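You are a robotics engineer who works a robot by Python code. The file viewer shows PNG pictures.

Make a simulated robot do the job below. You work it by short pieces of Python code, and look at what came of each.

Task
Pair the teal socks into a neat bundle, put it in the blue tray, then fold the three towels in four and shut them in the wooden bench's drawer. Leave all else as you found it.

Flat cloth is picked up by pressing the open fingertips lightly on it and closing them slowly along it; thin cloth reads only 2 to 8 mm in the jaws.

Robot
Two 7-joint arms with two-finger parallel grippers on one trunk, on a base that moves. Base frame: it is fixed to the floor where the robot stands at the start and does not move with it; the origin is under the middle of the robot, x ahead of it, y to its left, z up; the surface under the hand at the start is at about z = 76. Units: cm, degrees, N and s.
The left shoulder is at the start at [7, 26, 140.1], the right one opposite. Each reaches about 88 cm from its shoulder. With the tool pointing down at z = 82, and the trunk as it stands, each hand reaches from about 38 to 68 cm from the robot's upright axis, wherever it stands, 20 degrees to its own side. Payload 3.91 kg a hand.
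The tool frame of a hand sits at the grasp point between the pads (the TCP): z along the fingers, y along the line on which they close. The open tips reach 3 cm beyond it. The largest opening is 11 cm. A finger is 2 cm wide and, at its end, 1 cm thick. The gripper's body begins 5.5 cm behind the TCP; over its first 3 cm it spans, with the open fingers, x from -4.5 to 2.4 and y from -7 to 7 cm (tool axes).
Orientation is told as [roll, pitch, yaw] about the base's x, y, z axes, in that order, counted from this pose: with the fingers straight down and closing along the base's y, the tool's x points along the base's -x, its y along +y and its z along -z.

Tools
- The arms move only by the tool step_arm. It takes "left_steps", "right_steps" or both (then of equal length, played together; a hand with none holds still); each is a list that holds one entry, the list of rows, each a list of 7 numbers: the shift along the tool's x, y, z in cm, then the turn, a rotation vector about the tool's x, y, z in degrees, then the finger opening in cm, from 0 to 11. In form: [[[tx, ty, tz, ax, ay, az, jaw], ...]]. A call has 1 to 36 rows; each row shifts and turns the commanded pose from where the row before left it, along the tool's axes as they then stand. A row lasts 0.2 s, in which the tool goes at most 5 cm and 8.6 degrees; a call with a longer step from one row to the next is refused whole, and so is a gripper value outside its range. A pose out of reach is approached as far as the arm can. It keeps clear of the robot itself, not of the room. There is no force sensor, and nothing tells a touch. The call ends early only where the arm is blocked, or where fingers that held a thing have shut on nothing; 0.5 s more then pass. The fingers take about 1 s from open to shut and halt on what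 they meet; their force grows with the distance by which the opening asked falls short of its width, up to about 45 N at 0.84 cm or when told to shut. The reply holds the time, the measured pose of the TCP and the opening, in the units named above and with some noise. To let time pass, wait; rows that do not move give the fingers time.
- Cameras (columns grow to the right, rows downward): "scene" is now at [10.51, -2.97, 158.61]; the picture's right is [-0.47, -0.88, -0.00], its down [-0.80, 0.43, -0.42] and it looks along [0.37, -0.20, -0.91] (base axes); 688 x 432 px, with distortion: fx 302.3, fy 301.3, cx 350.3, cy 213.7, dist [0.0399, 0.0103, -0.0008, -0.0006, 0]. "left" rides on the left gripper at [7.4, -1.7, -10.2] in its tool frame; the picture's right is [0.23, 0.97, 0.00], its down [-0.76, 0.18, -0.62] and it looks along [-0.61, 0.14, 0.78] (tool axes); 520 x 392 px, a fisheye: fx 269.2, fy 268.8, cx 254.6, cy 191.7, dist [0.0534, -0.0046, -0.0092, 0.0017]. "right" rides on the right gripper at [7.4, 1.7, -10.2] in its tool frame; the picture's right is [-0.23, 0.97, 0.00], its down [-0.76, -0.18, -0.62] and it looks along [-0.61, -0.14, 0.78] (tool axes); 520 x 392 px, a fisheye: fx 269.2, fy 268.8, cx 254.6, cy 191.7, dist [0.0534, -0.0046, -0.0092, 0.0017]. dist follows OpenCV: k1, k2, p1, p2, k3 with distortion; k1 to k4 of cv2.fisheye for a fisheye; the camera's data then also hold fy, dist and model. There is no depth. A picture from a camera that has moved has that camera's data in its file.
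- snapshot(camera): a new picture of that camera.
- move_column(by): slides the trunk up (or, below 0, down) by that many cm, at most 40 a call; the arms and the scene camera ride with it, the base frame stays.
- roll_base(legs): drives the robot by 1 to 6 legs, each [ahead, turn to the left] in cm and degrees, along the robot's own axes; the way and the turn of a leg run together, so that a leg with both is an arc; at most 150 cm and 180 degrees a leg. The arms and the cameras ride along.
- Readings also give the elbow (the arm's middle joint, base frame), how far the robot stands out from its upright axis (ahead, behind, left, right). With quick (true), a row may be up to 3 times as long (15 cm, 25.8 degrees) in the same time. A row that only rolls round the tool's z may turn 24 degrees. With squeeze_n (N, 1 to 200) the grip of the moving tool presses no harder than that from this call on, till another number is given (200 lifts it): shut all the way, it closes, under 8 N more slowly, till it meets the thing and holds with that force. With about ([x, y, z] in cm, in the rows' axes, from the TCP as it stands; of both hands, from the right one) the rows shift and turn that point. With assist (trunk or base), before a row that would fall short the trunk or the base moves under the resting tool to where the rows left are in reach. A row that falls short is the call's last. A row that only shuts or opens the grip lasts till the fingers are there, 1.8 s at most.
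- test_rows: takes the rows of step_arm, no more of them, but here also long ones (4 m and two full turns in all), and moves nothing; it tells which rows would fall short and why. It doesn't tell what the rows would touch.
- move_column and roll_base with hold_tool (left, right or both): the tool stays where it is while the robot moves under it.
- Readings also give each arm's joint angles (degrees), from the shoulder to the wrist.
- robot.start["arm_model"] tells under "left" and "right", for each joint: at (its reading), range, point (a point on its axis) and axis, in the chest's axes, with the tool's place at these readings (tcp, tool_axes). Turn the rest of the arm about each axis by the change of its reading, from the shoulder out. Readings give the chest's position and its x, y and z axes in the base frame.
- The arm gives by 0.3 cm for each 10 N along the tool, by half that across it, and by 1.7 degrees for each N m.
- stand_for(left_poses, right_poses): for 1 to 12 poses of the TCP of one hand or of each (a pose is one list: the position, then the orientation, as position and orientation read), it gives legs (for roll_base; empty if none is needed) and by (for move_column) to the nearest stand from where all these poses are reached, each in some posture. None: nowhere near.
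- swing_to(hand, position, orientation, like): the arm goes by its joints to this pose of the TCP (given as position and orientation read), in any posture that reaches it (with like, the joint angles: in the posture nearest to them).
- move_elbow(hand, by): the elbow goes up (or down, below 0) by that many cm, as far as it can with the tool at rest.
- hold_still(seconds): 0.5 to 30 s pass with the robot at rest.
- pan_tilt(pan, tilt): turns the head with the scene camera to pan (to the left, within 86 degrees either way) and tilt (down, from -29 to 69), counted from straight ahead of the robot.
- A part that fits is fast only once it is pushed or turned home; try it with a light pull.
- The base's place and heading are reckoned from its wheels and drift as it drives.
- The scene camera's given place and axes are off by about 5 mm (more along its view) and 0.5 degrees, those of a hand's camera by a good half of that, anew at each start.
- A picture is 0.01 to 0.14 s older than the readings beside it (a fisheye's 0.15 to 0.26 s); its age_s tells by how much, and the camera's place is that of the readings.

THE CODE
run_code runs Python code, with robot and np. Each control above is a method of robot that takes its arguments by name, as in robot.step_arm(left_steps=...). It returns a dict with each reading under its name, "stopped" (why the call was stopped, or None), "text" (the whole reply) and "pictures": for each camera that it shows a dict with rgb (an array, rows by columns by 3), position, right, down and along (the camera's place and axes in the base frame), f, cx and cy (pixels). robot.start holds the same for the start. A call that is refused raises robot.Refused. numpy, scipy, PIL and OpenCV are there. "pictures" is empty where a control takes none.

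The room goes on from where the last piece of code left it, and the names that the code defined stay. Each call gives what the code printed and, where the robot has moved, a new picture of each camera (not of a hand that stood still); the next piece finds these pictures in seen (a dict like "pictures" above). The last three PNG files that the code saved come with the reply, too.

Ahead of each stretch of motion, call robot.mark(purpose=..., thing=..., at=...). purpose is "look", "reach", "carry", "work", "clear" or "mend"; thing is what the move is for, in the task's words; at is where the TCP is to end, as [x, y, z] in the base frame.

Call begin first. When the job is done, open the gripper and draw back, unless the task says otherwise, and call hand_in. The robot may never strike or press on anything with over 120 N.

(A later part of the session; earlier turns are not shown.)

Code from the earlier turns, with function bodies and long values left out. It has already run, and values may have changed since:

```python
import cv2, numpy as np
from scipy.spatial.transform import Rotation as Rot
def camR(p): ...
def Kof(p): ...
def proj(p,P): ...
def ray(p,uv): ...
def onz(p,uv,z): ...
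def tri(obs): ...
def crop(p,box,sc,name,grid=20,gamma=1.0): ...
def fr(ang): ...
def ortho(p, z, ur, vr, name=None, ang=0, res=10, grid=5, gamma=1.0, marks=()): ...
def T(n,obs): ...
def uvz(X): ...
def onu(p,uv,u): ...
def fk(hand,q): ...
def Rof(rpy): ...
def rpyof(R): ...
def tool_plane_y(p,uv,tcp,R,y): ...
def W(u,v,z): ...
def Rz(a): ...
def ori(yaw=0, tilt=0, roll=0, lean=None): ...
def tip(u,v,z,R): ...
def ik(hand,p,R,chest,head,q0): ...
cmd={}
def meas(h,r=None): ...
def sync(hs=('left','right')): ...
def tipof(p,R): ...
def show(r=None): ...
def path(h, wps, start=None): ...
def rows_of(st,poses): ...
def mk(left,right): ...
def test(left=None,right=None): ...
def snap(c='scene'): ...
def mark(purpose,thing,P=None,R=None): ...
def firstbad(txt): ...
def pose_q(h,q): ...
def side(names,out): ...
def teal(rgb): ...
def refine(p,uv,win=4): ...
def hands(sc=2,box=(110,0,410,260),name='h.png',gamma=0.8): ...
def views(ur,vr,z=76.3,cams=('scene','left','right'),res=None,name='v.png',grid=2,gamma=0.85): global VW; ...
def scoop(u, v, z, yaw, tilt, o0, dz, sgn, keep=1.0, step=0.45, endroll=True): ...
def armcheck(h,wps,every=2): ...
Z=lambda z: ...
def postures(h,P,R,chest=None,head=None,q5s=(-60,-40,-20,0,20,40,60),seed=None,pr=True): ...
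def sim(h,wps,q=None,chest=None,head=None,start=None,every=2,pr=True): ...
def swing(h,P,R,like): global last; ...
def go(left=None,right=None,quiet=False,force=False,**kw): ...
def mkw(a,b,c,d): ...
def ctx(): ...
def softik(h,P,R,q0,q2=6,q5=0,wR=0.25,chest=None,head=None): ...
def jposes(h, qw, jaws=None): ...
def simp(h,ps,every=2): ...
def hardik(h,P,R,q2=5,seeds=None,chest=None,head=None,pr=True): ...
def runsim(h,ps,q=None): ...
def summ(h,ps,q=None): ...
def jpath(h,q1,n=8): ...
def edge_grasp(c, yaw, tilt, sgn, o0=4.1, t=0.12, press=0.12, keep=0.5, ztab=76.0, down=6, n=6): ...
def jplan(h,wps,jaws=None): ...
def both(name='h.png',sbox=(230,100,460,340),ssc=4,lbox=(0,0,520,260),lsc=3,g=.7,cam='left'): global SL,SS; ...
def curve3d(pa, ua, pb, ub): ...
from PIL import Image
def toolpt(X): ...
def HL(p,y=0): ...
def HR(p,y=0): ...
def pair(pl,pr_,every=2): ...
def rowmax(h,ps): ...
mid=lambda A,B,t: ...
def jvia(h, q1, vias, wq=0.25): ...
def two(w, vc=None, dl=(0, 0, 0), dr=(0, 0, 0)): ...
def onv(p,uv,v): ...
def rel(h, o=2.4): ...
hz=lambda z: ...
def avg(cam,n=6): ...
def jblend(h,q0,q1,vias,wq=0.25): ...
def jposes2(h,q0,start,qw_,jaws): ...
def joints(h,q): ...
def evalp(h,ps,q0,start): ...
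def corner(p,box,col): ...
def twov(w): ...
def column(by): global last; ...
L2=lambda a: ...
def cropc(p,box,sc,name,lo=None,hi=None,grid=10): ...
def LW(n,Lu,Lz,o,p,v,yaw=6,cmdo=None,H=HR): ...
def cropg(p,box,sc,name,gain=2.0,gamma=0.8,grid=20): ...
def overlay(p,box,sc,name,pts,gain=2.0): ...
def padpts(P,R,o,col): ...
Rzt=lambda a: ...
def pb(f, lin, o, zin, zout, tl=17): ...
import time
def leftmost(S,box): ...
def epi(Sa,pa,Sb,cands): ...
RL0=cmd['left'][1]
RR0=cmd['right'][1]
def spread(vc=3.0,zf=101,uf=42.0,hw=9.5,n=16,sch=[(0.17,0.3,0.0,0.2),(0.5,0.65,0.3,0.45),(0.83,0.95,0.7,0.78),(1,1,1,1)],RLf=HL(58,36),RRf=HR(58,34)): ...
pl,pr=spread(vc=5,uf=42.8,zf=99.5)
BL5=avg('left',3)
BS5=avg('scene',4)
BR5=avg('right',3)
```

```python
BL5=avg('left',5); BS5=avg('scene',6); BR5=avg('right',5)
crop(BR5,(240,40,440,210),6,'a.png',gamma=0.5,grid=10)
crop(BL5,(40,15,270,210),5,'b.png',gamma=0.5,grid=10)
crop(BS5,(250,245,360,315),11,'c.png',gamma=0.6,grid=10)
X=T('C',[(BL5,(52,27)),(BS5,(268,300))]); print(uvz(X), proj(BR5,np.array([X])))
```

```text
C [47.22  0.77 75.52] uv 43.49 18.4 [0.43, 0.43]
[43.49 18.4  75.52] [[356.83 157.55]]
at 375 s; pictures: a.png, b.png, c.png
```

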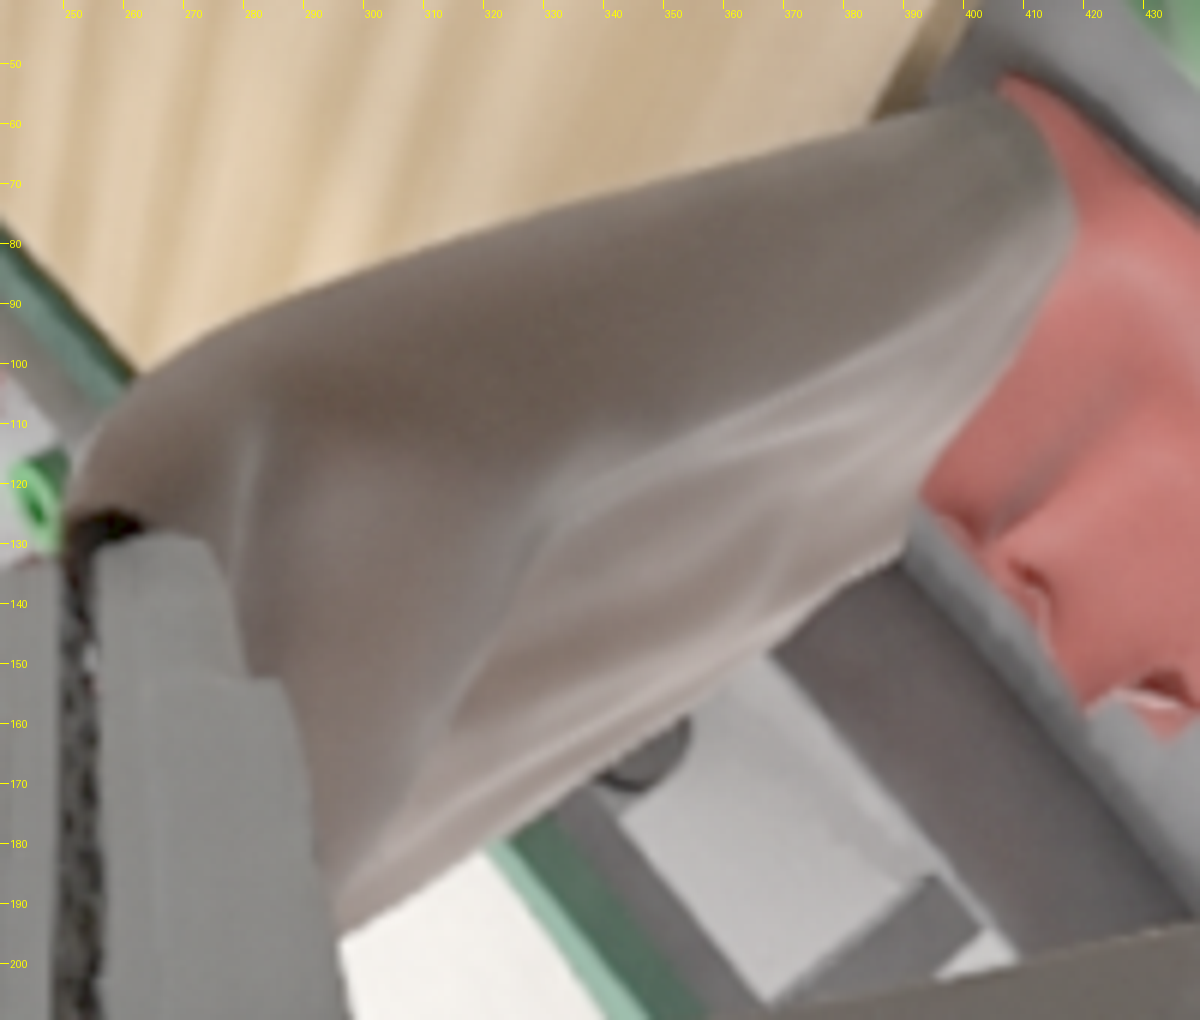

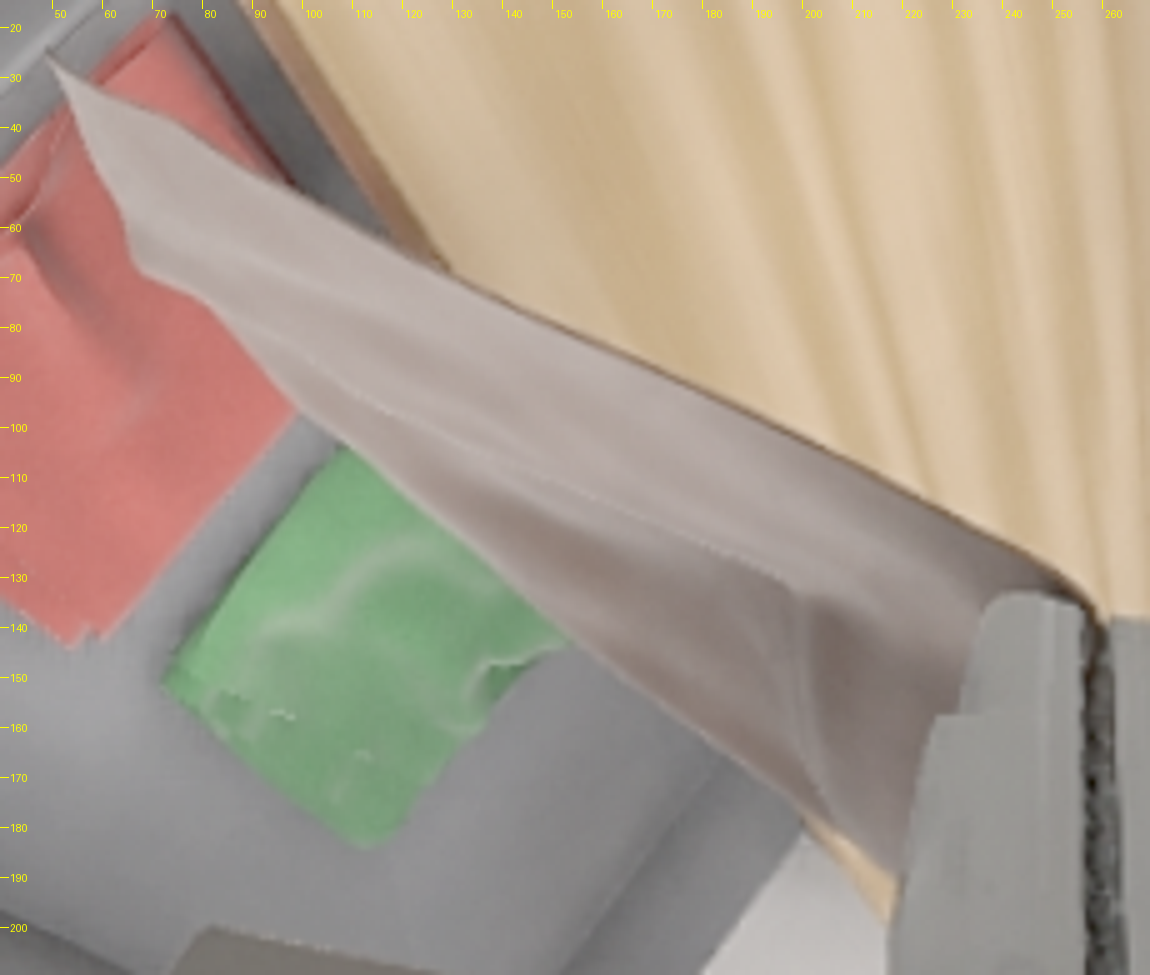

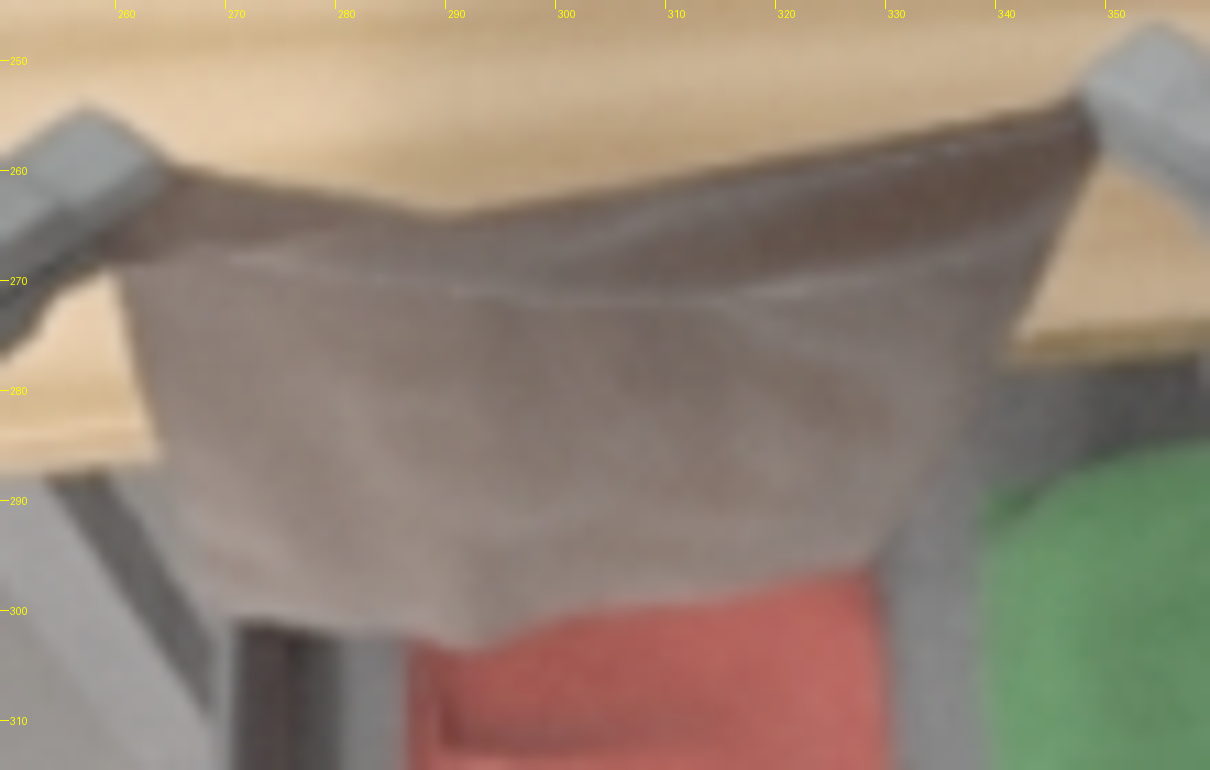

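```python
X=T('C',[(BL5,(49,25)),(BS5,(269,301)),(BR5,(390,131))]); print(uvz(X))
X=T('C2',[(BL5,(49,25)),(BR5,(390,131))]); print(uvz(X), proj(BS5,np.array([X])))
X=T('C3',[(BL5,(49,25)),(BS5,(269,301))]); print(uvz(X), proj(BR5,np.array([X])))
X=T('k',[(BL5,(67,68)),(BS5,(293,304))]); print(uvz(X), proj(BR5,np.array([X])))
for s in [(318,298.5),(328,296),(332,292),(335,287)]:
    for p in [(418,75),(412,60),(405,55)]:
        X,e=tri([(BR5,p),(BS5,s)]); print(s,p,uvz(X).round(1),e,proj(BL5,np.array([X])))
print(uvz(BL5['position']),uvz(BR5['position']))
```

```text
C [48.15 -0.44 68.  ] uv 44.81 17.63 [1.31, 2.33, 1.85]
[44.81 17.63 68.  ]
C2 [47.47 -1.66 67.44] uv 44.63 16.24 [0.91, 0.91]
[44.63 16.24 67.44] [[282.05 303.24]]
C3 [47.37  0.72 74.24] uv 43.65 18.41 [0.43, 0.43]
[43.65 18.41 74.24] [[360.97 153.71]]
k [44.12 -4.69 72.42] uv 42.67 12.18 [0.35, 0.35]
[42.67 12.18 72.42] [[388.79 133.51]]
(318, 298.5) (418, 75) [46.5  5.9 63.8] [0.22, 0.22] [[82.95 67.48]]
(318, 298.5) (412, 60) [48.8  6.3 60.1] [1.18, 1.18] [[82.04 51.85]]
(318, 298.5) (405, 55) [49.5  6.3 60.4] [1.92, 1.92] [[85.83 49.5 ]]
(328, 296) (418, 75) [45.   2.6 69.6] [0.35, 0.35] [[105.32  97.43]]
(328, 296) (412, 60) [46.9  2.8 66.7] [1.17, 1.17] [[103.71  82.78]]
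(328, 296) (405, 55) [47.5  2.8 67. ] [1.8, 1.8] [[107.13  80.7 ]]
(332, 292) (418, 75) [44.6  1.2 72.3] [0.01, 0.01] [[118.21 109.87]]
(332, 292) (412, 60) [46.5  1.4 69.6] [0.74, 0.74] [[115.84  95.02]]
(332, 292) (405, 55) [47.1  1.4 69.7] [1.33, 1.33] [[118.67  92.4 ]]
(335, 287) (418, 75) [44.6  0.1 74.7] [0.52, 0.52] [[130.7  119.91]]
(335, 287) (412, 60) [46.4  0.3 72. ] [0.16, 0.16] [[127.47 104.6 ]]
(335, 287) (405, 55) [47.   0.4 71.9] [0.71, 0.71] [[129.6  101.21]]
[ 37.31  27.59 105.14] [ 36.73 -17.34 105.11]
at 375 s; pictures: none, as the robot has not moved
```

```python
wl,wr=twov([(4,40.3,3.2,9.8,97.6,54,26,0),(4,39.0,0.5,10.2,95.3,50,14,0)])
for h,w in (('left',wl),('right',wr)):
    o,J,a,b=evalp(h,path(h,w),None,cmd[h]); print(h,round(a,1),round(b,1),'q4max',o[:,3].max().round(0),'elb v',J[:,3,1].min().round(1),J[:,3,1].max().round(1),o[-1,:7].round(0))
mark('work','brown towel',wr[-1][1],wr[-1][2])
r=go(left=wl,right=wr)
time.sleep(1.5)
BL6=avg('left',4); BS6=avg('scene',5); BR6=avg('right',4)
crop(BS6,(255,250,385,340),9,'a.png',gamma=0.6,grid=10)
Image.fromarray(np.hstack([(255*(S['rgb']/255.)**0.6).astype(np.uint8) for S in (BL6,BR6)])).resize((1820,686),Image.BICUBIC).save('b.png')
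```

```text
left 1.2 3.7 q4max 138.0 elb v 27.3 53.9 [ -15.    5.  -48.  135.   64.  -56. -132.]
right 1.2 3.7 q4max 134.0 elb v -23.4 -11.6 [ -31.  -21.  -18.  134.   20.  -56. -132.]
t 377.9 stopped None base [0.61, -0.04, -22.1] chest 136.55
  left tip [38.99 10.64 95.36] cmd [39.  10.7 95.3] rpy [  50.     0.3 -104. ] w 0.2 q [-14.6, 4.8, -47.8, 134.8, 64.5, -56.0, -133.4] elb [ 0. 27. 99.]
  right tip [38.88 -9.62 95.4 ] cmd [39.  -9.7 95.3] rpy [-50.   -0.3 104. ] w 0.2 q [-22.9, -5.9, -35.2, 134.1, 46.5, -55.4, -133.7] elb [ -5. -20. 101.]
at 379 s; pictures: scene, right, left, a.png, b.png
```

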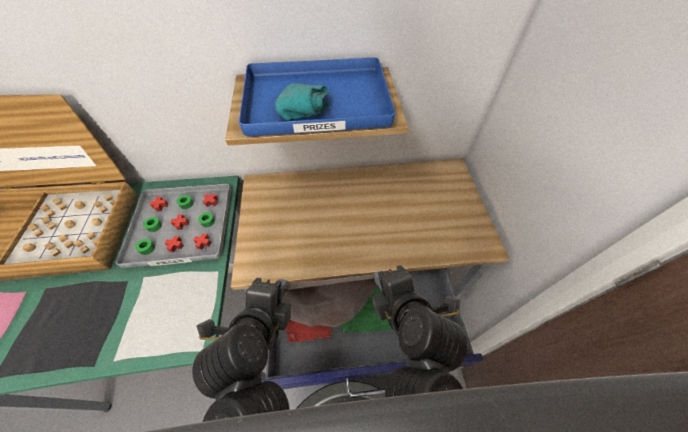

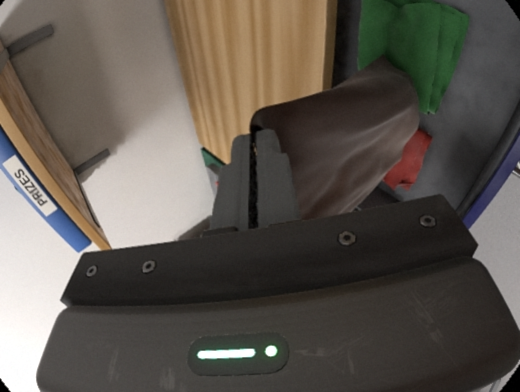

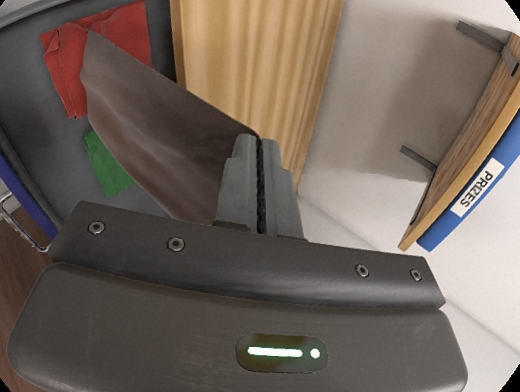

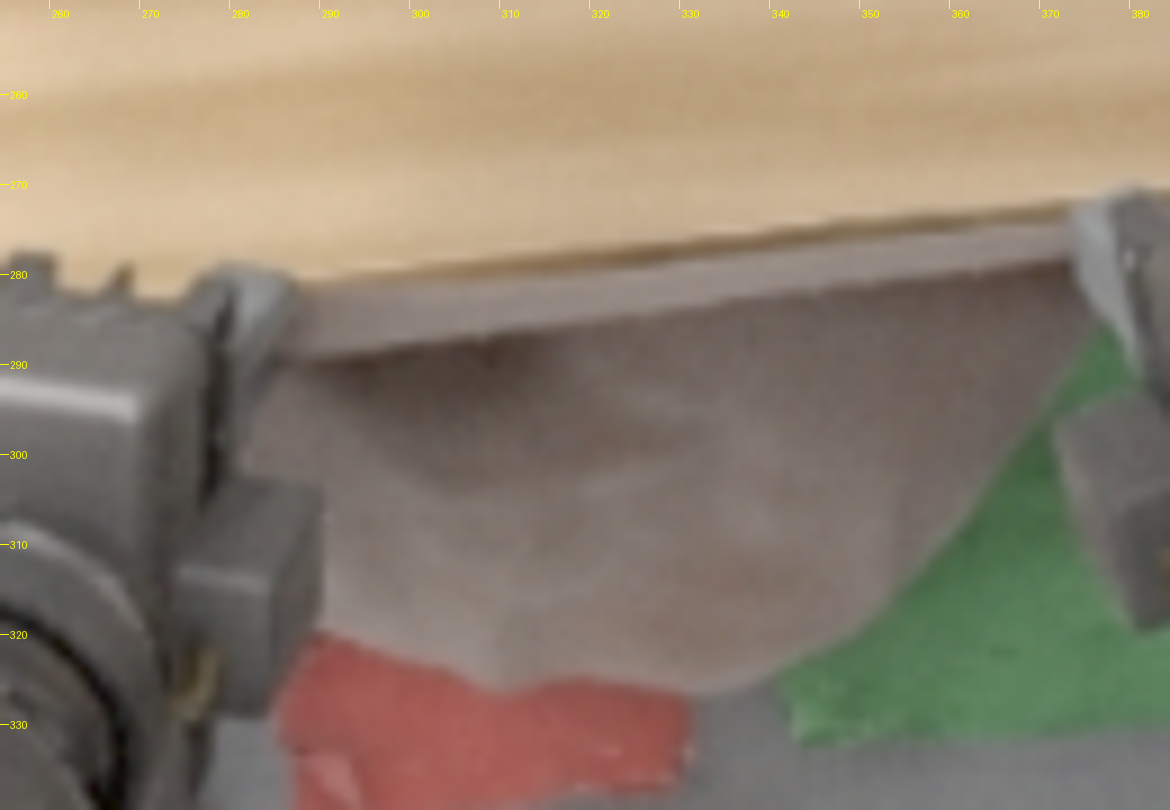

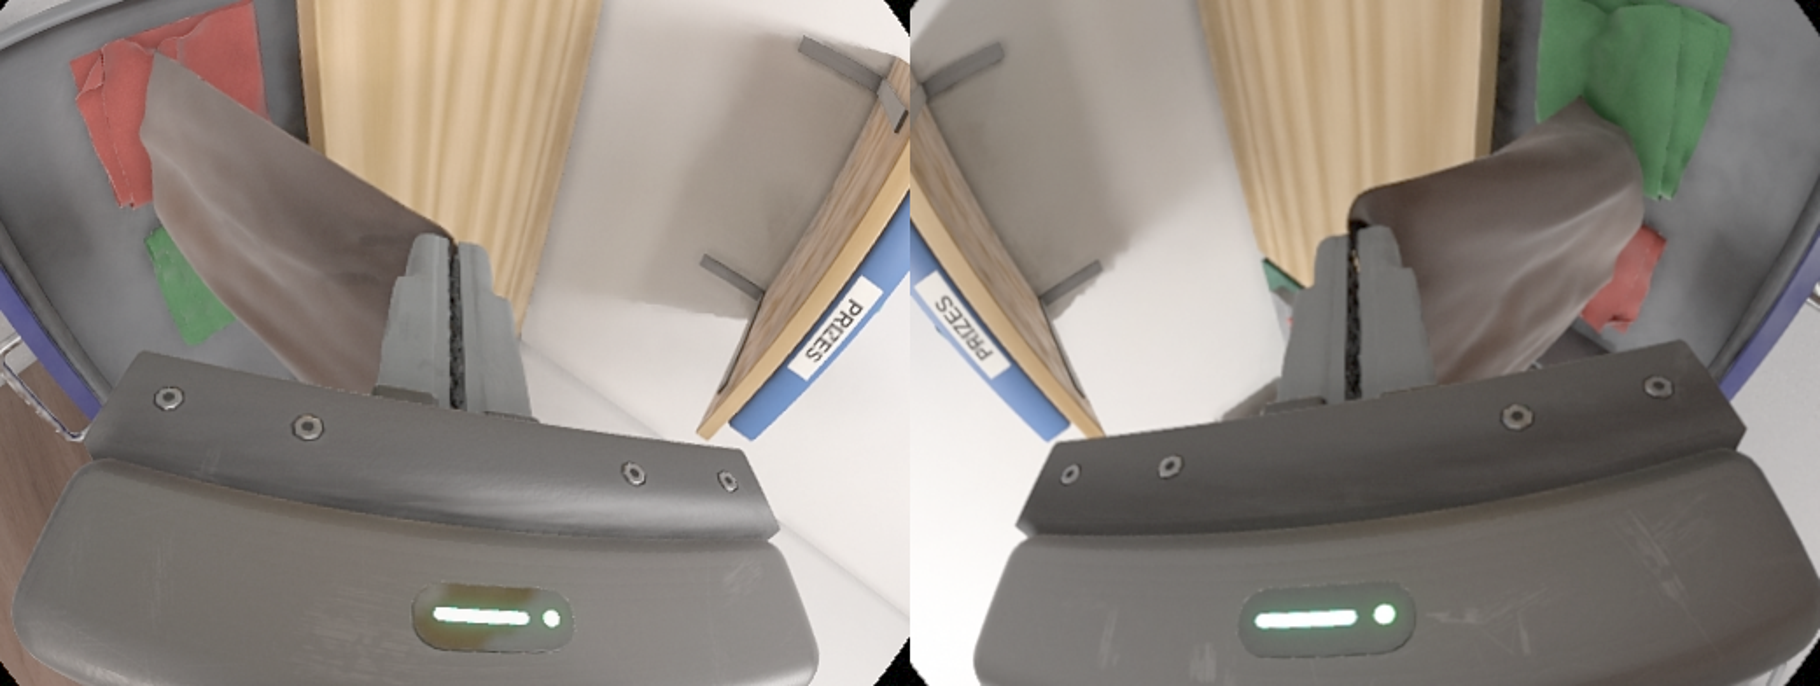

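```python
BL6=avg('left',5); BS6=avg('scene',6); BR6=avg('right',5)
crop(BR6,(240,40,440,220),6,'a.png',gamma=0.5,grid=10)
crop(BL6,(60,15,270,225),5,'b.png',gamma=0.5,grid=10)
for s in [(332,326.5),(342,323.5),(350,319),(357,312),(362,306)]:
    for p in [(420,120),(418,92),(405,73),(383,57)]:
        X,e=tri([(BR6,p),(BS6,s)]); 
        if e[0]<0.6: print(s,p,uvz(X).round(1),e,proj(BL6,np.array([X])))
for z in (67,68,69,70): print(z,uvz(onz(BR6,[(383,57)],z)[0]).round(1),uvz(onz(BL6,[(87,28)],z)[0]).round(1),proj(BS6,onz(BR6,[(383,57)],z)),proj(BS6,onz(BL6,[(87,28)],z)))
```

```text
(332, 326.5) (420, 120) [37.5  2.1 64. ] [0.1, 0.1] [[ 81.48 104.05]]
(342, 323.5) (420, 120) [36.5 -0.9 69.4] [0.01, 0.01] [[ 94.62 138.22]]
(350, 319) (420, 120) [35.9 -3.1 73.6] [0.31, 0.31] [[108.62 166.44]]
(350, 319) (418, 92) [38.4 -3.3 66.8] [0.18, 0.18] [[103.92 137.61]]
(357, 312) (418, 92) [37.9 -5.3 71.6] [0.55, 0.55] [[119.07 163.98]]
(357, 312) (405, 73) [40.2 -5.5 67.7] [0.51, 0.51] [[120.6  145.71]]
(362, 306) (405, 73) [39.9 -6.9 71.3] [0.24, 0.24] [[131.72 164.01]]
67 [44.6 -6.2 67. ] [40.3 13.  67. ] [[357.47 296.09]] [[293.05 317.29]]
68 [44.2 -6.6 68. ] [40.  13.2 68. ] [[358.95 296.15]] [[291.77 317.38]]
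69 [43.8 -7.  69. ] [39.7 13.4 69. ] [[360.45 296.22]] [[290.45 317.48]]
70 [43.3 -7.3 70. ] [39.4 13.7 70. ] [[362.   296.29]] [[289.11 317.57]]
at 379 s; pictures: a.png, b.png
```

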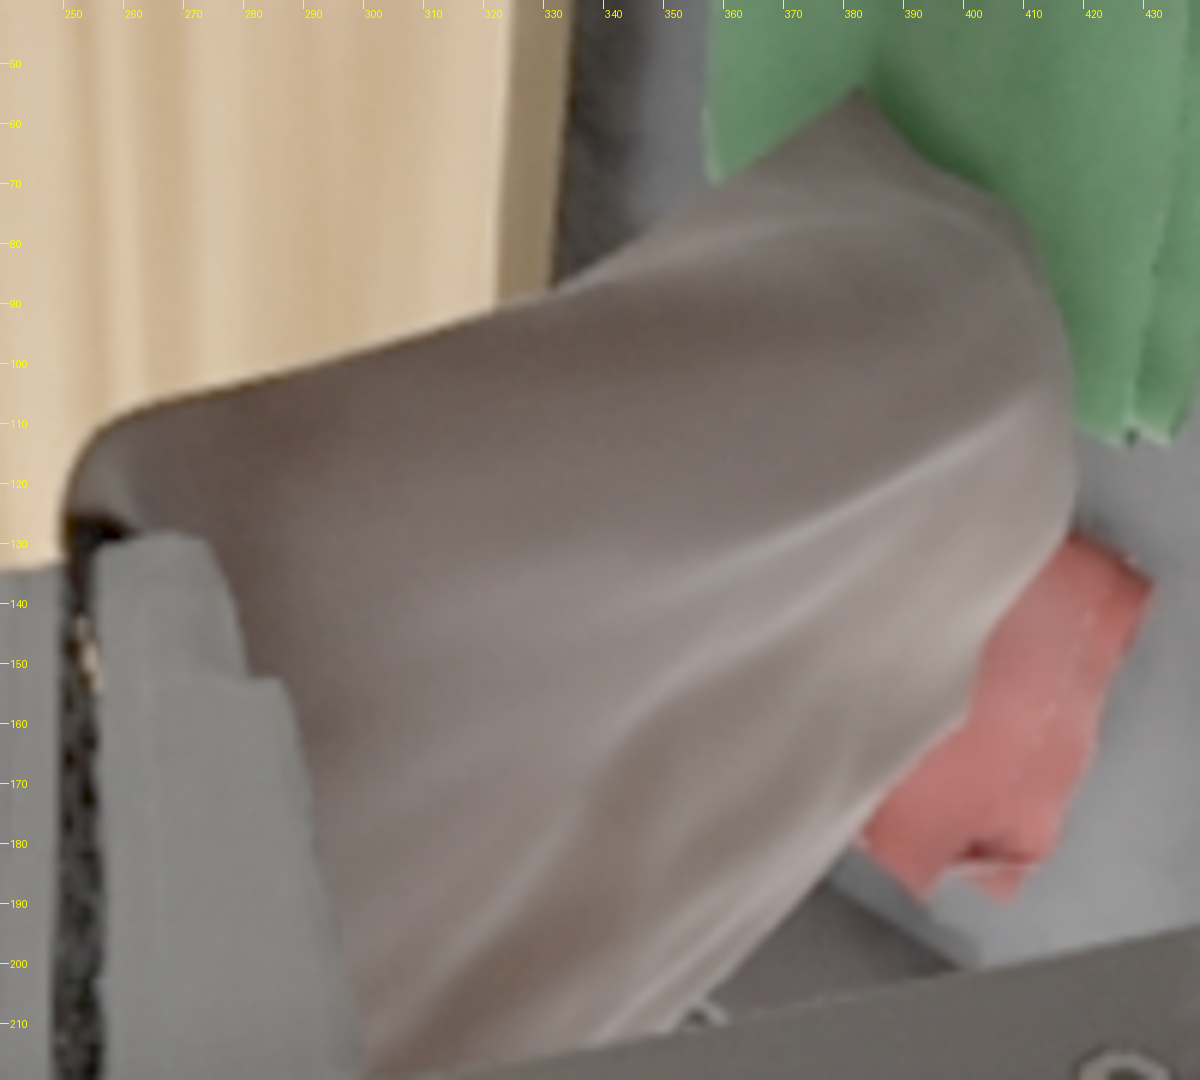

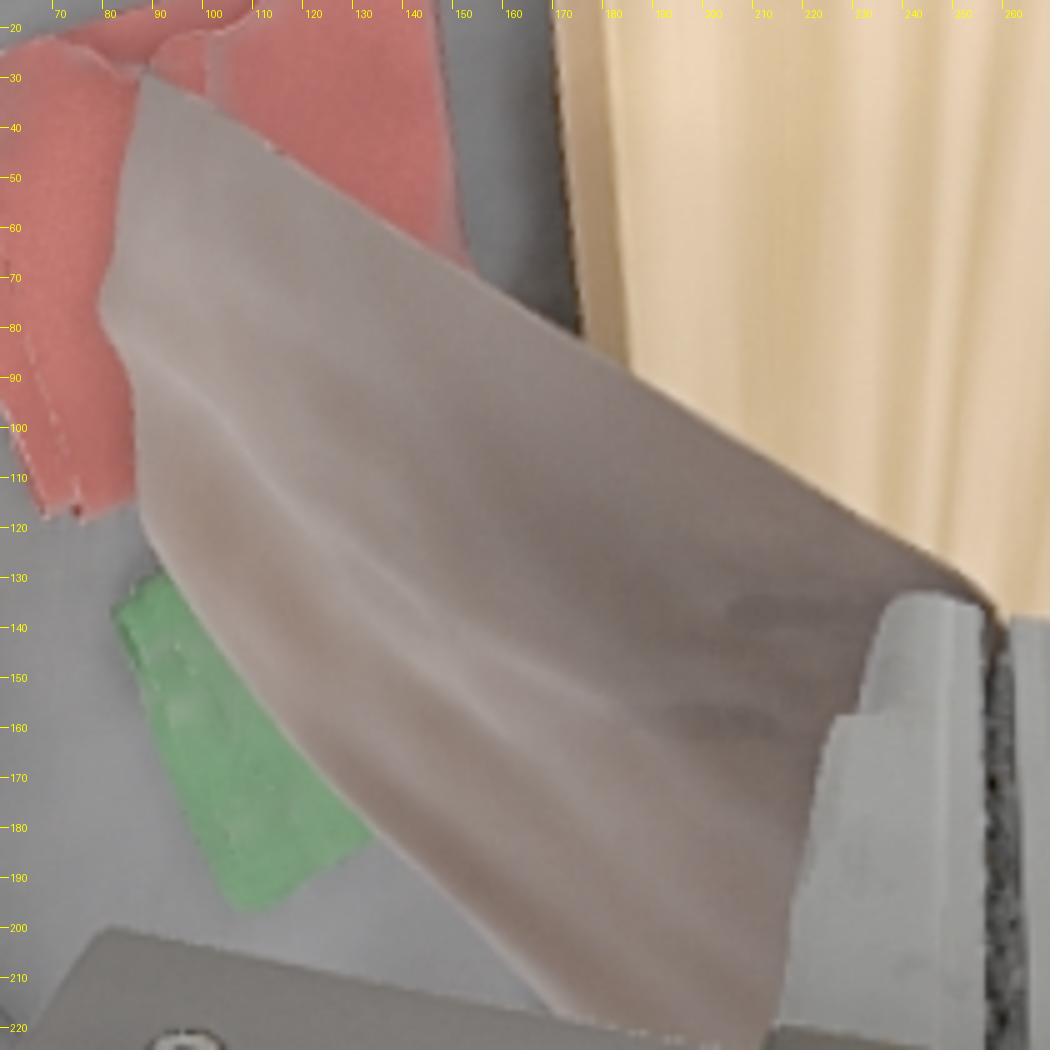

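```python
def tw2(w):
    # (n,u,vc,hw,z,pitch,yawL,yawR,jaw, du_right)
    return ([(n,np.array((u,vc+hw,z)),HL(p,yl),j) for n,u,vc,hw,z,p,yl,yr,j,dr in w],[(n,np.array((u+dr,vc-hw,z)),HR(p,yr),j) for n,u,vc,hw,z,p,yl,yr,j,dr in w])
for vc in (-3,-6):
    wl,wr=tw2([(6,41.5,vc/2,10.2,95.0,50,18,-24,0,0),(5,52,vc,10.2,85,50,18,-24,0,0),(7,73,vc,10.2,79.8,50,18,-24,0,0),(5,62,vc,10.2,87,56,18,-24,0,0),(5,49,vc,10.2,78,64,18,-24,0,0)])
    Js={}
    for h,w in (('left',wl),('right',wr)):
        o,J,a,b=evalp(h,path(h,w),None,cmd[h]); Js[h]=J; print(vc,h,round(a,1),round(b,1),'err',o[:,7].max().round(1))
        for i in (5,10,17,22,27): print('   ',o[i,:7].round(0),J[i,3:6].round(0).tolist())
    print('wrist gap',np.linalg.norm(Js['left'][:,5]-Js['right'][:,5],axis=1).min(),np.linalg.norm(Js['left'][:,4]-Js['right'][:,4],axis=1).min())
    print(robot.test_rows(left_steps=[rows_of(cmd['left'],path('left',wl))],right_steps=[rows_of(cmd['right'],path('right',wr))])['text'])
```

```text
-3 left 4.3 1.8 err 0.0
    [  -8.    9.  -50.  131.   58.  -60. -123.] [[4.0, 29.0, 99.0], [18.0, 12.0, 107.0], [25.0, 14.0, 109.0]]
    [  3.  12. -43. 101.  18. -48. -78.] [[12.0, 32.0, 99.0], [29.0, 16.0, 98.0], [36.0, 12.0, 99.0]]
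    [ 34.  -1. -33.  41.  -2. -22. -69.] [[31.0, 23.0, 107.0], [50.0, 16.0, 96.0], [57.0, 12.0, 94.0]]
    [ 13.   9. -37.  88.   7. -40. -73.] [[19.0, 30.0, 100.0], [38.0, 17.0, 99.0], [45.0, 13.0, 99.0]]
    [ -4.  10. -44.  84.  22. -13. -78.] [[7.0, 30.0, 99.0], [23.0, 16.0, 89.0], [30.0, 13.0, 88.0]]
-3 right 4.3 7.7 err 0.3
    [ -13.  -21.  -42.  119.   82.  -26. -135.] [[2.0, -11.0, 102.0], [21.0, -0.0, 112.0], [26.0, -5.0, 109.0]]
    [  -0.  -15.  -31.   89.   64.  -32. -106.] [[10.0, -14.0, 101.0], [30.0, -2.0, 100.0], [37.0, -6.0, 99.0]]
    [ 45. -14. -61.   9.  21. -36. -22.] [[34.0, -14.0, 112.0], [50.0, -8.0, 97.0], [58.0, -6.0, 94.0]]
    [ 35.   6. -84.  69.  69. -69. -54.] [[29.0, -27.0, 105.0], [39.0, -7.0, 96.0], [45.0, -6.0, 99.0]]
    [ 14.  -0. -81.  59.  82. -41. -56.] [[17.0, -23.0, 100.0], [23.0, -5.0, 86.0], [31.0, -5.0, 88.0]]
wrist gap 18.495988303060134 13.470539357651298
right hand would fall short: row 3, 4, 5, 6, 15 (row 3: the arm would meet the robot's body; short by 0.2 cm and 4.0 degrees; another posture of the arm reaches the last pose; with assist the robot looks for a place from which the rows are in reach)
-6 left 4.3 1.8 err 0.0
    [  -9.    5.  -50.  129.   60.  -59. -127.] [[4.0, 27.0, 99.0], [18.0, 11.0, 108.0], [25.0, 12.0, 109.0]]
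    [  2.   6. -42.  98.  21. -48. -85.] [[11.0, 28.0, 99.0], [29.0, 12.0, 98.0], [36.0, 9.0, 99.0]]
    [ 34.  -6. -30.  37.   0. -21. -74.] [[31.0, 20.0, 107.0], [50.0, 12.0, 97.0], [57.0, 9.0, 94.0]]
    [ 12.   3. -36.  85.  11. -40. -79.] [[18.0, 26.0, 100.0], [38.0, 13.0, 99.0], [45.0, 10.0, 99.0]]
    [ -4.   5. -42.  81.  22. -12. -83.] [[7.0, 27.0, 99.0], [23.0, 13.0, 89.0], [30.0, 10.0, 88.0]]
-6 right 4.3 7.7 err 0.0
    [ -14.  -21.  -40.  121.   81.  -27. -137.] [[2.0, -11.0, 102.0], [21.0, -1.0, 112.0], [26.0, -6.0, 109.0]]
    [  -1.  -12.  -29.   93.   62.  -35. -106.] [[10.0, -17.0, 100.0], [30.0, -5.0, 100.0], [37.0, -9.0, 99.0]]
    [ 43. -16. -22.  12.  35. -18. -62.] [[34.0, -15.0, 112.0], [51.0, -8.0, 97.0], [58.0, -9.0, 94.0]]
    [ 14.  -9. -34.  76.  60. -36. -92.] [[19.0, -19.0, 101.0], [38.0, -5.0, 99.0], [45.0, -9.0, 99.0]]
    [ -2.  -6. -41.  71.  61. -13. -77.] [[8.0, -20.0, 99.0], [24.0, -5.0, 89.0], [31.0, -8.0, 88.0]]
wrist gap 18.494830525365042 12.811016575496359
right hand would fall short: row 3, 4, 5, 6 (row 3: the arm would meet the robot's body; short by 0.2 cm and 3.0 degrees; another posture of the arm reaches the last pose; with assist the robot looks for a place from which the rows are in reach)
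at 379 s; pictures: scene
```

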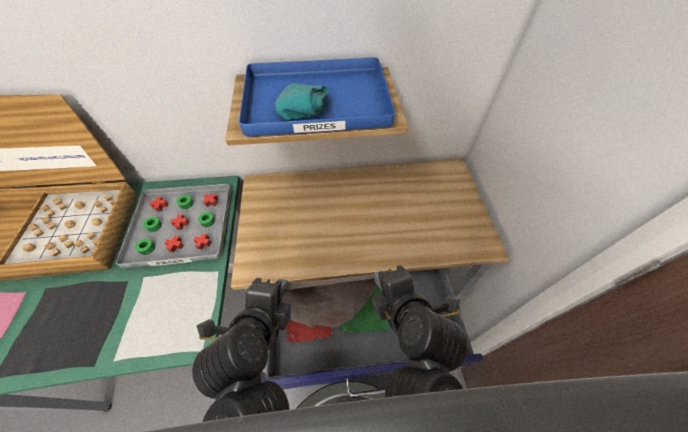

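```python
for vc,yl,yr in ((-10,22,-22),(-12,24,-22)):
    wl,wr=tw2([(4,40.0,vc*0.6,10.2,95.2,50,yl-4,yr*0.2,0,0),(4,41.0,vc,10.2,95.0,50,yl,yr,0,0),(5,52,vc,10.2,85,50,yl,yr,0,0),(7,73,vc,10.2,79.8,50,yl,yr,0,0),(5,62,vc,10.2,87,56,yl,yr,0,0),(5,49,vc,10.2,78,64,yl,yr,0,0)])
    Js={}
    for h,w in (('left',wl),('right',wr)):
        o,J,a,b=evalp(h,path(h,w),None,cmd[h]); Js[h]=J; print(vc,h,round(a,1),round(b,1),'err',o[:,7].max().round(1))
        for i in (3,7,12,19,24,29): print('   ',o[i,:7].round(0),J[i,3:6].round(0).tolist())
    print('wrist gap',np.linalg.norm(Js['left'][:,5]-Js['right'][:,5],axis=1).min(),np.linalg.norm(Js['left'][:,4]-Js['right'][:,4],axis=1).min())
    print(robot.test_rows(left_steps=[rows_of(cmd['left'],path('left',wl))],right_steps=[rows_of(cmd['right'],path('right',wr))])['text'])
```

```text
-10 left 4.3 1.8 err 0.0
    [ -12.   -2.  -51.  128.   64.  -55. -136.] [[2.0, 22.0, 99.0], [17.0, 7.0, 109.0], [24.0, 9.0, 109.0]]
    [  -9.   -4.  -53.  123.   61.  -56. -134.] [[3.0, 21.0, 99.0], [18.0, 5.0, 108.0], [25.0, 7.0, 109.0]]
    [  2.   0. -39.  95.  18. -46. -91.] [[11.0, 24.0, 99.0], [29.0, 9.0, 98.0], [36.0, 7.0, 99.0]]
    [ 38. -11. -26.  27.  -1. -16. -80.] [[32.0, 17.0, 109.0], [51.0, 10.0, 97.0], [57.0, 7.0, 94.0]]
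    [ 12.  -2. -32.  82.   8. -38. -85.] [[18.0, 23.0, 100.0], [38.0, 10.0, 99.0], [45.0, 7.0, 99.0]]
    [ -4.   0. -39.  79.  16. -11. -88.] [[7.0, 24.0, 99.0], [24.0, 10.0, 90.0], [31.0, 8.0, 88.0]]
-10 right 4.3 5.3 err 0.0
    [ -23.  -14.  -28.  134.   56.  -47. -140.] [[-4.0, -15.0, 102.0], [17.0, -10.0, 110.0], [23.0, -15.0, 109.0]]
    [ -19.  -21.  -25.  130.   67.  -37. -141.] [[-1.0, -11.0, 103.0], [21.0, -8.0, 111.0], [25.0, -14.0, 109.0]]
    [  -5.  -13.  -18.   98.   50.  -36. -110.] [[8.0, -17.0, 100.0], [30.0, -10.0, 100.0], [36.0, -14.0, 99.0]]
    [ 34. -13.  -5.  33.  33. -18. -84.] [[31.0, -17.0, 108.0], [51.0, -11.0, 97.0], [57.0, -14.0, 94.0]]
    [   9.  -13.  -15.   83.   46.  -31. -103.] [[16.0, -17.0, 101.0], [38.0, -10.0, 100.0], [45.0, -13.0, 99.0]]
    [-10. -10. -20.  80.  42.  -6. -89.] [[4.0, -19.0, 99.0], [24.0, -10.0, 90.0], [31.0, -13.0, 88.0]]
wrist gap 20.405057991736307 13.374642996516956
right hand would fall short: row 7, 8 (row 7: the arm would meet the robot's body; short by 0.8 cm and 4.0 degrees; another posture of the arm reaches the last pose; with assist the robot looks for a place from which the rows are in reach)
-12 left 4.3 1.8 err 0.0
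    [ -11.   -2.  -52.  128.   63.  -56. -135.] [[2.0, 22.0, 99.0], [17.0, 7.0, 109.0], [24.0, 9.0, 109.0]]
    [  -8.   -5.  -54.  122.   60.  -56. -133.] [[4.0, 20.0, 99.0], [18.0, 4.0, 108.0], [26.0, 5.0, 109.0]]
    [  2.  -2. -39.  94.  17. -46. -93.] [[11.0, 23.0, 99.0], [29.0, 8.0, 98.0], [37.0, 5.0, 99.0]]
    [ 42. -14. -25.  18.  -1. -12. -82.] [[34.0, 15.0, 111.0], [51.0, 8.0, 98.0], [58.0, 5.0, 94.0]]
    [ 13.  -4. -32.  80.   6. -38. -87.] [[19.0, 21.0, 100.0], [38.0, 9.0, 99.0], [45.0, 6.0, 99.0]]
    [ -4.  -1. -38.  77.  15. -11. -90.] [[7.0, 23.0, 99.0], [24.0, 9.0, 90.0], [31.0, 6.0, 88.0]]
-12 right 4.3 5.3 err 0.0
    [ -23.  -13.  -27.  135.   55.  -49. -138.] [[-4.0, -16.0, 102.0], [17.0, -11.0, 110.0], [23.0, -16.0, 109.0]]
    [ -19.  -21.  -21.  132.   63.  -40. -141.] [[-1.0, -11.0, 103.0], [21.0, -10.0, 111.0], [25.0, -16.0, 109.0]]
    [  -5.  -13.  -14.  100.   47.  -37. -109.] [[7.0, -17.0, 100.0], [30.0, -12.0, 100.0], [36.0, -16.0, 99.0]]
    [ 33. -12.  -3.  37.  31. -19. -87.] [[30.0, -18.0, 107.0], [51.0, -13.0, 97.0], [57.0, -16.0, 94.0]]
    [   8.  -12.  -12.   85.   43.  -32. -104.] [[16.0, -17.0, 101.0], [38.0, -12.0, 100.0], [45.0, -15.0, 99.0]]
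    [-11.  -9. -16.  82.  38.  -6. -89.] [[4.0, -19.0, 99.0], [24.0, -12.0, 90.0], [31.0, -15.0, 88.0]]
wrist gap 20.947856443001076 13.939242198663264
right hand would fall short: row 8 (row 8: the arm would meet the robot's body; short by 0.6 cm and 3.0 degrees; another posture of the arm reaches the last pose; with assist the robot looks for a place from which the rows are in reach)
at 379 s; pictures: scene
```

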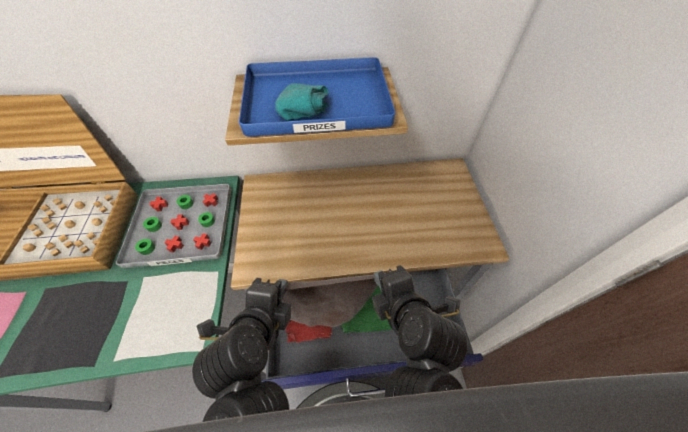

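```python
def HRa(p,al):
    # right hand pitched forward p with the fingers leaning outward (to the right) by al, about the pads' normal
    R=HR(p,0); 
    for s in (1,-1):
        R2=R@Rot.from_euler('y',s*al,degrees=True).as_matrix()
        if uvz(R2[:,2])[1]*al<=0: return R2
def tw3(w):
    return ([(n,np.array((u,vc+hw,z)),HL(p,yl),j) for n,u,vc,hw,z,p,yl,pr_,al,j,dr in w],[(n,np.array((u+dr,vc-hw,z)),HRa(pr_,al),j) for n,u,vc,hw,z,p,yl,pr_,al,j,dr in w])
for vc,pr_,al,u1 in ((-10,50,18,42),(-10,40,18,42),(-11,40,22,42),(-11,32,22,42)):
    wl,wr=tw3([(4,40.5,vc*0.6,10.2,95.2,50,18,(50+pr_)/2,al*0.15,0,0),(4,u1,vc,10.2,95.0,48,22,pr_,al,0,0),(5,52,vc,10.2,85,50,22,45,al,0,0),(7,73,vc,10.2,79.8,50,22,50,al,0,0),(5,62,vc,10.2,87,56,22,56,al,0,0),(5,49,vc,10.2,78,64,22,64,al,0,0)])
    Js={}
    for h,w in (('left',wl),('right',wr)):
        o,J,a,b=evalp(h,path(h,w),None,cmd[h]); Js[h]=J
        if h=='right':
            print(vc,h,round(a,1),round(b,1),'err',o[:,7].max().round(1))
            for i in (3,7,12,19,24,29): print('   ',o[i,:7].round(0),J[i,3:6].round(0).tolist())
    print('wrist gap',np.linalg.norm(Js['left'][:,5]-Js['right'][:,5],axis=1).min(),np.linalg.norm(Js['left'][:,4]-Js['right'][:,4],axis=1).min())
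    print(robot.test_rows(left_steps=[rows_of(cmd['left'],path('left',wl))],right_steps=[rows_of(cmd['right'],path('right',wr))])['text'])
```

```text
-10 right 4.3 4.7 err 0.0
    [ -23.  -14.  -28.  134.   55.  -48. -141.] [[-4.0, -16.0, 102.0], [18.0, -10.0, 110.0], [24.0, -15.0, 109.0]]
    [ -19.  -21.  -24.  128.   63.  -34. -151.] [[-1.0, -11.0, 103.0], [21.0, -8.0, 110.0], [26.0, -13.0, 108.0]]
    [  -3.  -16.  -15.   98.   53.  -36. -130.] [[9.0, -15.0, 100.0], [31.0, -9.0, 101.0], [37.0, -13.0, 100.0]]
    [  35.  -15.   -2.   31.   33.  -13. -100.] [[31.0, -17.0, 108.0], [50.0, -11.0, 97.0], [57.0, -13.0, 93.0]]
    [   7.  -15.  -12.   84.   42.  -27. -117.] [[15.0, -16.0, 101.0], [38.0, -10.0, 99.0], [45.0, -13.0, 99.0]]
    [ -11.  -11.  -15.   81.   35.   -3. -100.] [[3.0, -18.0, 100.0], [23.0, -11.0, 90.0], [30.0, -13.0, 87.0]]
wrist gap 19.794983601926862 11.850248388356777
right hand would fall short: row 8 (row 8: the arm would meet the robot's body; short by 0.5 cm and 3.0 degrees; another posture of the arm reaches the last pose; with assist the robot looks for a place from which the rows are in reach)
-10 right 4.3 4.9 err 1.3
    [ -19.  -21.  -24.  135.   66.  -53. -159.] [[-1.0, -11.0, 103.0], [20.0, -9.0, 112.0], [25.0, -15.0, 111.0]]
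    [ -11.  -21.  -26.  128.   82.  -39. -168.] [[4.0, -11.0, 102.0], [24.0, -7.0, 112.0], [28.0, -14.0, 110.0]]
    [  -2.  -12.  -21.   97.   58.  -39. -127.] [[9.0, -17.0, 100.0], [31.0, -9.0, 100.0], [37.0, -13.0, 100.0]]
    [ 35. -13.  -8.  30.  34. -15. -95.] [[31.0, -17.0, 108.0], [50.0, -11.0, 96.0], [57.0, -13.0, 93.0]]
    [   8.  -11.  -17.   83.   45.  -30. -112.] [[16.0, -18.0, 100.0], [38.0, -10.0, 99.0], [45.0, -13.0, 99.0]]
    [-10.  -8. -21.  80.  40.  -5. -96.] [[4.0, -20.0, 99.0], [23.0, -11.0, 90.0], [30.0, -13.0, 87.0]]
wrist gap 19.892046330000753 12.696470972504398
right hand would fall short: row 4, 5, 6, 7, 8 (row 4: the arm would meet the robot's body; short by 1.6 cm and 5.0 degrees; another posture of the arm reaches the last pose; with assist the robot looks for a place from which the rows are in reach)
-11 right 4.3 5.3 err 1.4
    [ -19.  -21.  -24.  135.   66.  -53. -159.] [[-1.0, -11.0, 103.0], [20.0, -9.0, 112.0], [25.0, -16.0, 111.0]]
    [ -11.  -21.  -26.  126.   82.  -35. -167.] [[4.0, -11.0, 102.0], [25.0, -7.0, 112.0], [28.0, -13.0, 109.0]]
    [  -1.  -13.  -21.   95.   61.  -35. -129.] [[10.0, -16.0, 100.0], [32.0, -8.0, 100.0], [38.0, -13.0, 99.0]]
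    [ 41. -15.  -6.  17.  38.  -9. -92.] [[34.0, -16.0, 111.0], [51.0, -10.0, 97.0], [57.0, -13.0, 93.0]]
    [   9.  -13.  -17.   81.   49.  -27. -114.] [[16.0, -17.0, 101.0], [38.0, -9.0, 99.0], [45.0, -13.0, 98.0]]
    [ -9.  -9. -20.  78.  44.  -3. -97.] [[5.0, -19.0, 99.0], [24.0, -10.0, 90.0], [31.0, -13.0, 87.0]]
wrist gap 18.464880426292847 11.494936332038025
left hand would fall short: row 18, 19 (row 18: the arm would meet the other arm; short by 0.9 cm and 0.0 degrees; another posture of the arm reaches the last pose; with assist the robot looks for a place from which the rows are in reach)
right hand would fall short: row 4, 5, 6, 7, 8, 18 (row 4: the arm would meet the robot's body; short by 1.6 cm and 5.0 degrees; another posture of the arm reaches the last pose; with assist the robot looks for a place from which the rows are in reach)
-11 right 4.3 5.5 err 4.5
    [ -14.  -21.  -25.  135.   80.  -54. -170.] [[2.0, -11.0, 102.0], [22.0, -9.0, 114.0], [26.0, -15.0, 111.0]]
    [ -10.  -21.  -22.  124.   82.  -38. -169.] [[5.0, -11.0, 102.0], [26.0, -8.0, 111.0], [29.0, -14.0, 108.0]]
    [  -1.  -14.  -20.   95.   60.  -35. -129.] [[10.0, -16.0, 100.0], [32.0, -8.0, 100.0], [38.0, -13.0, 99.0]]
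    [ 41. -15.  -5.  17.  38.  -8. -93.] [[34.0, -16.0, 111.0], [51.0, -10.0, 97.0], [57.0, -13.0, 93.0]]
    [   9.  -13.  -16.   81.   49.  -26. -115.] [[16.0, -16.0, 101.0], [38.0, -9.0, 99.0], [45.0, -13.0, 98.0]]
    [ -9. -10. -19.  78.  43.  -3. -97.] [[5.0, -19.0, 99.0], [24.0, -10.0, 90.0], [31.0, -13.0, 87.0]]
wrist gap 18.495322358098374 12.47579631443339
left hand would fall short: row 16, 17 (row 16: the arm would meet the other arm; short by 1.8 cm and 0.0 degrees; another posture of the arm reaches the last pose; with assist the robot looks for a place from which the rows are in reach)
right hand would fall short: row 3, 4, 5, 6, 7, 8, 16 (row 3: the arm would meet the robot's body; short by 2.1 cm and 5.0 degrees; another posture of the arm reaches the last pose; with assist the robot looks for a place from which the rows are in reach)
at 379 s; pictures: scene
```

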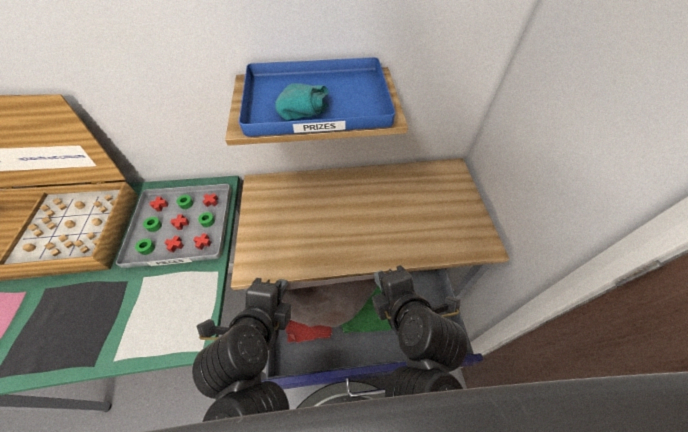

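```python
for vc,p1,yl,yr,u1 in ((-10,58,26,-20,42),(-10,62,26,-20,42),(-11,56,26,-20,43)):
    wl,wr=tw2([(4,40.5,vc*0.6,10.2,95.2,(50+p1)/2+2,yl-6,yr*0.1,0,0),(4,u1,vc,10.2,95.0,p1,yl,yr,0,0),(5,52,vc,10.2,85,54,yl,yr,0,0),(7,73,vc,10.2,79.8,54,yl,yr,0,0),(5,62,vc,10.2,87,58,yl,yr,0,0),(5,49,vc,10.2,78,64,yl,yr,0,0)])
    Js={}
    for h,w in (('left',wl),('right',wr)):
        o,J,a,b=evalp(h,path(h,w),None,cmd[h]); Js[h]=J
        print(vc,h,round(a,1),round(b,1),'err',o[:,7].max().round(1))
        for i in (7,19,29): print('   ',o[i,:7].round(0),J[i,3:6].round(0).tolist())
    print('wrist gap',np.linalg.norm(Js['left'][:,5]-Js['right'][:,5],axis=1).min(),np.linalg.norm(Js['left'][:,4]-Js['right'][:,4],axis=1).min())
    print(robot.test_rows(left_steps=[rows_of(cmd['left'],path('left',wl))],right_steps=[rows_of(cmd['right'],path('right',wr))])['text'])
```

```text
-10 left 4.3 2.5 err 0.0
    [  -5.    9.  -58.  122.   44.  -50. -107.] [[6.0, 29.0, 99.0], [18.0, 10.0, 105.0], [25.0, 8.0, 107.0]]
    [ 39.  -7. -40.  26.  -3.  -9. -68.] [[33.0, 19.0, 109.0], [51.0, 11.0, 96.0], [57.0, 8.0, 93.0]]
    [  1.   8. -51.  79.  20. -13. -78.] [[10.0, 29.0, 99.0], [25.0, 13.0, 89.0], [31.0, 9.0, 88.0]]
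-10 right 4.3 5.0 err 0.0
    [ -22.  -14.  -28.  127.   57.  -30. -127.] [[-3.0, -15.0, 102.0], [18.0, -9.0, 108.0], [24.0, -14.0, 107.0]]
    [ 32. -12.  -8.  35.  31. -14. -83.] [[30.0, -18.0, 107.0], [49.0, -12.0, 96.0], [56.0, -14.0, 93.0]]
    [-10.  -8. -20.  81.  40.  -7. -88.] [[4.0, -20.0, 99.0], [24.0, -11.0, 90.0], [30.0, -13.0, 88.0]]
wrist gap 22.13405035456335 19.377536402350714
every row is in reach
-10 left 4.3 2.9 err 0.0
    [  -5.   12.  -59.  121.   42.  -44. -102.] [[6.0, 31.0, 99.0], [17.0, 11.0, 103.0], [25.0, 9.0, 105.0]]
    [ 40.  -7. -41.  26.  -3.  -9. -66.] [[33.0, 19.0, 109.0], [51.0, 11.0, 96.0], [57.0, 8.0, 93.0]]
    [  2.   8. -53.  79.  21. -14. -77.] [[11.0, 29.0, 99.0], [25.0, 13.0, 89.0], [31.0, 9.0, 88.0]]
-10 right 4.3 5.2 err 0.0
    [ -23.  -11.  -29.  125.   55.  -25. -121.] [[-4.0, -17.0, 102.0], [17.0, -9.0, 106.0], [24.0, -14.0, 105.0]]
    [ 32. -12.  -8.  35.  31. -15. -82.] [[30.0, -18.0, 107.0], [49.0, -12.0, 96.0], [56.0, -14.0, 93.0]]
    [-10.  -8. -21.  81.  41.  -7. -88.] [[4.0, -20.0, 99.0], [24.0, -11.0, 90.0], [30.0, -13.0, 88.0]]
wrist gap 22.133940738682533 20.519578179195165
every row is in reach
-11 left 4.3 2.3 err 0.0
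    [  -4.    6.  -56.  120.   45.  -53. -109.] [[7.0, 27.0, 99.0], [19.0, 8.0, 105.0], [27.0, 7.0, 107.0]]
    [ 40. -10. -38.  23.  -3.  -8. -70.] [[33.0, 18.0, 110.0], [51.0, 10.0, 96.0], [57.0, 7.0, 93.0]]
    [  1.   6. -49.  78.  19. -13. -80.] [[10.0, 27.0, 99.0], [25.0, 11.0, 89.0], [31.0, 8.0, 88.0]]
-11 right 4.3 5.1 err 0.0
    [ -19.  -15.  -25.  127.   58.  -35. -129.] [[-2.0, -15.0, 101.0], [20.0, -10.0, 108.0], [26.0, -15.0, 107.0]]
    [ 31. -11.  -8.  36.  30. -15. -83.] [[30.0, -18.0, 107.0], [49.0, -13.0, 95.0], [56.0, -15.0, 93.0]]
    [-10.  -7. -20.  82.  39.  -7. -88.] [[4.0, -20.0, 99.0], [23.0, -12.0, 90.0], [30.0, -14.0, 88.0]]
wrist gap 22.134549699324932 18.585757601617576
every row is in reach
at 379 s; pictures: scene
```

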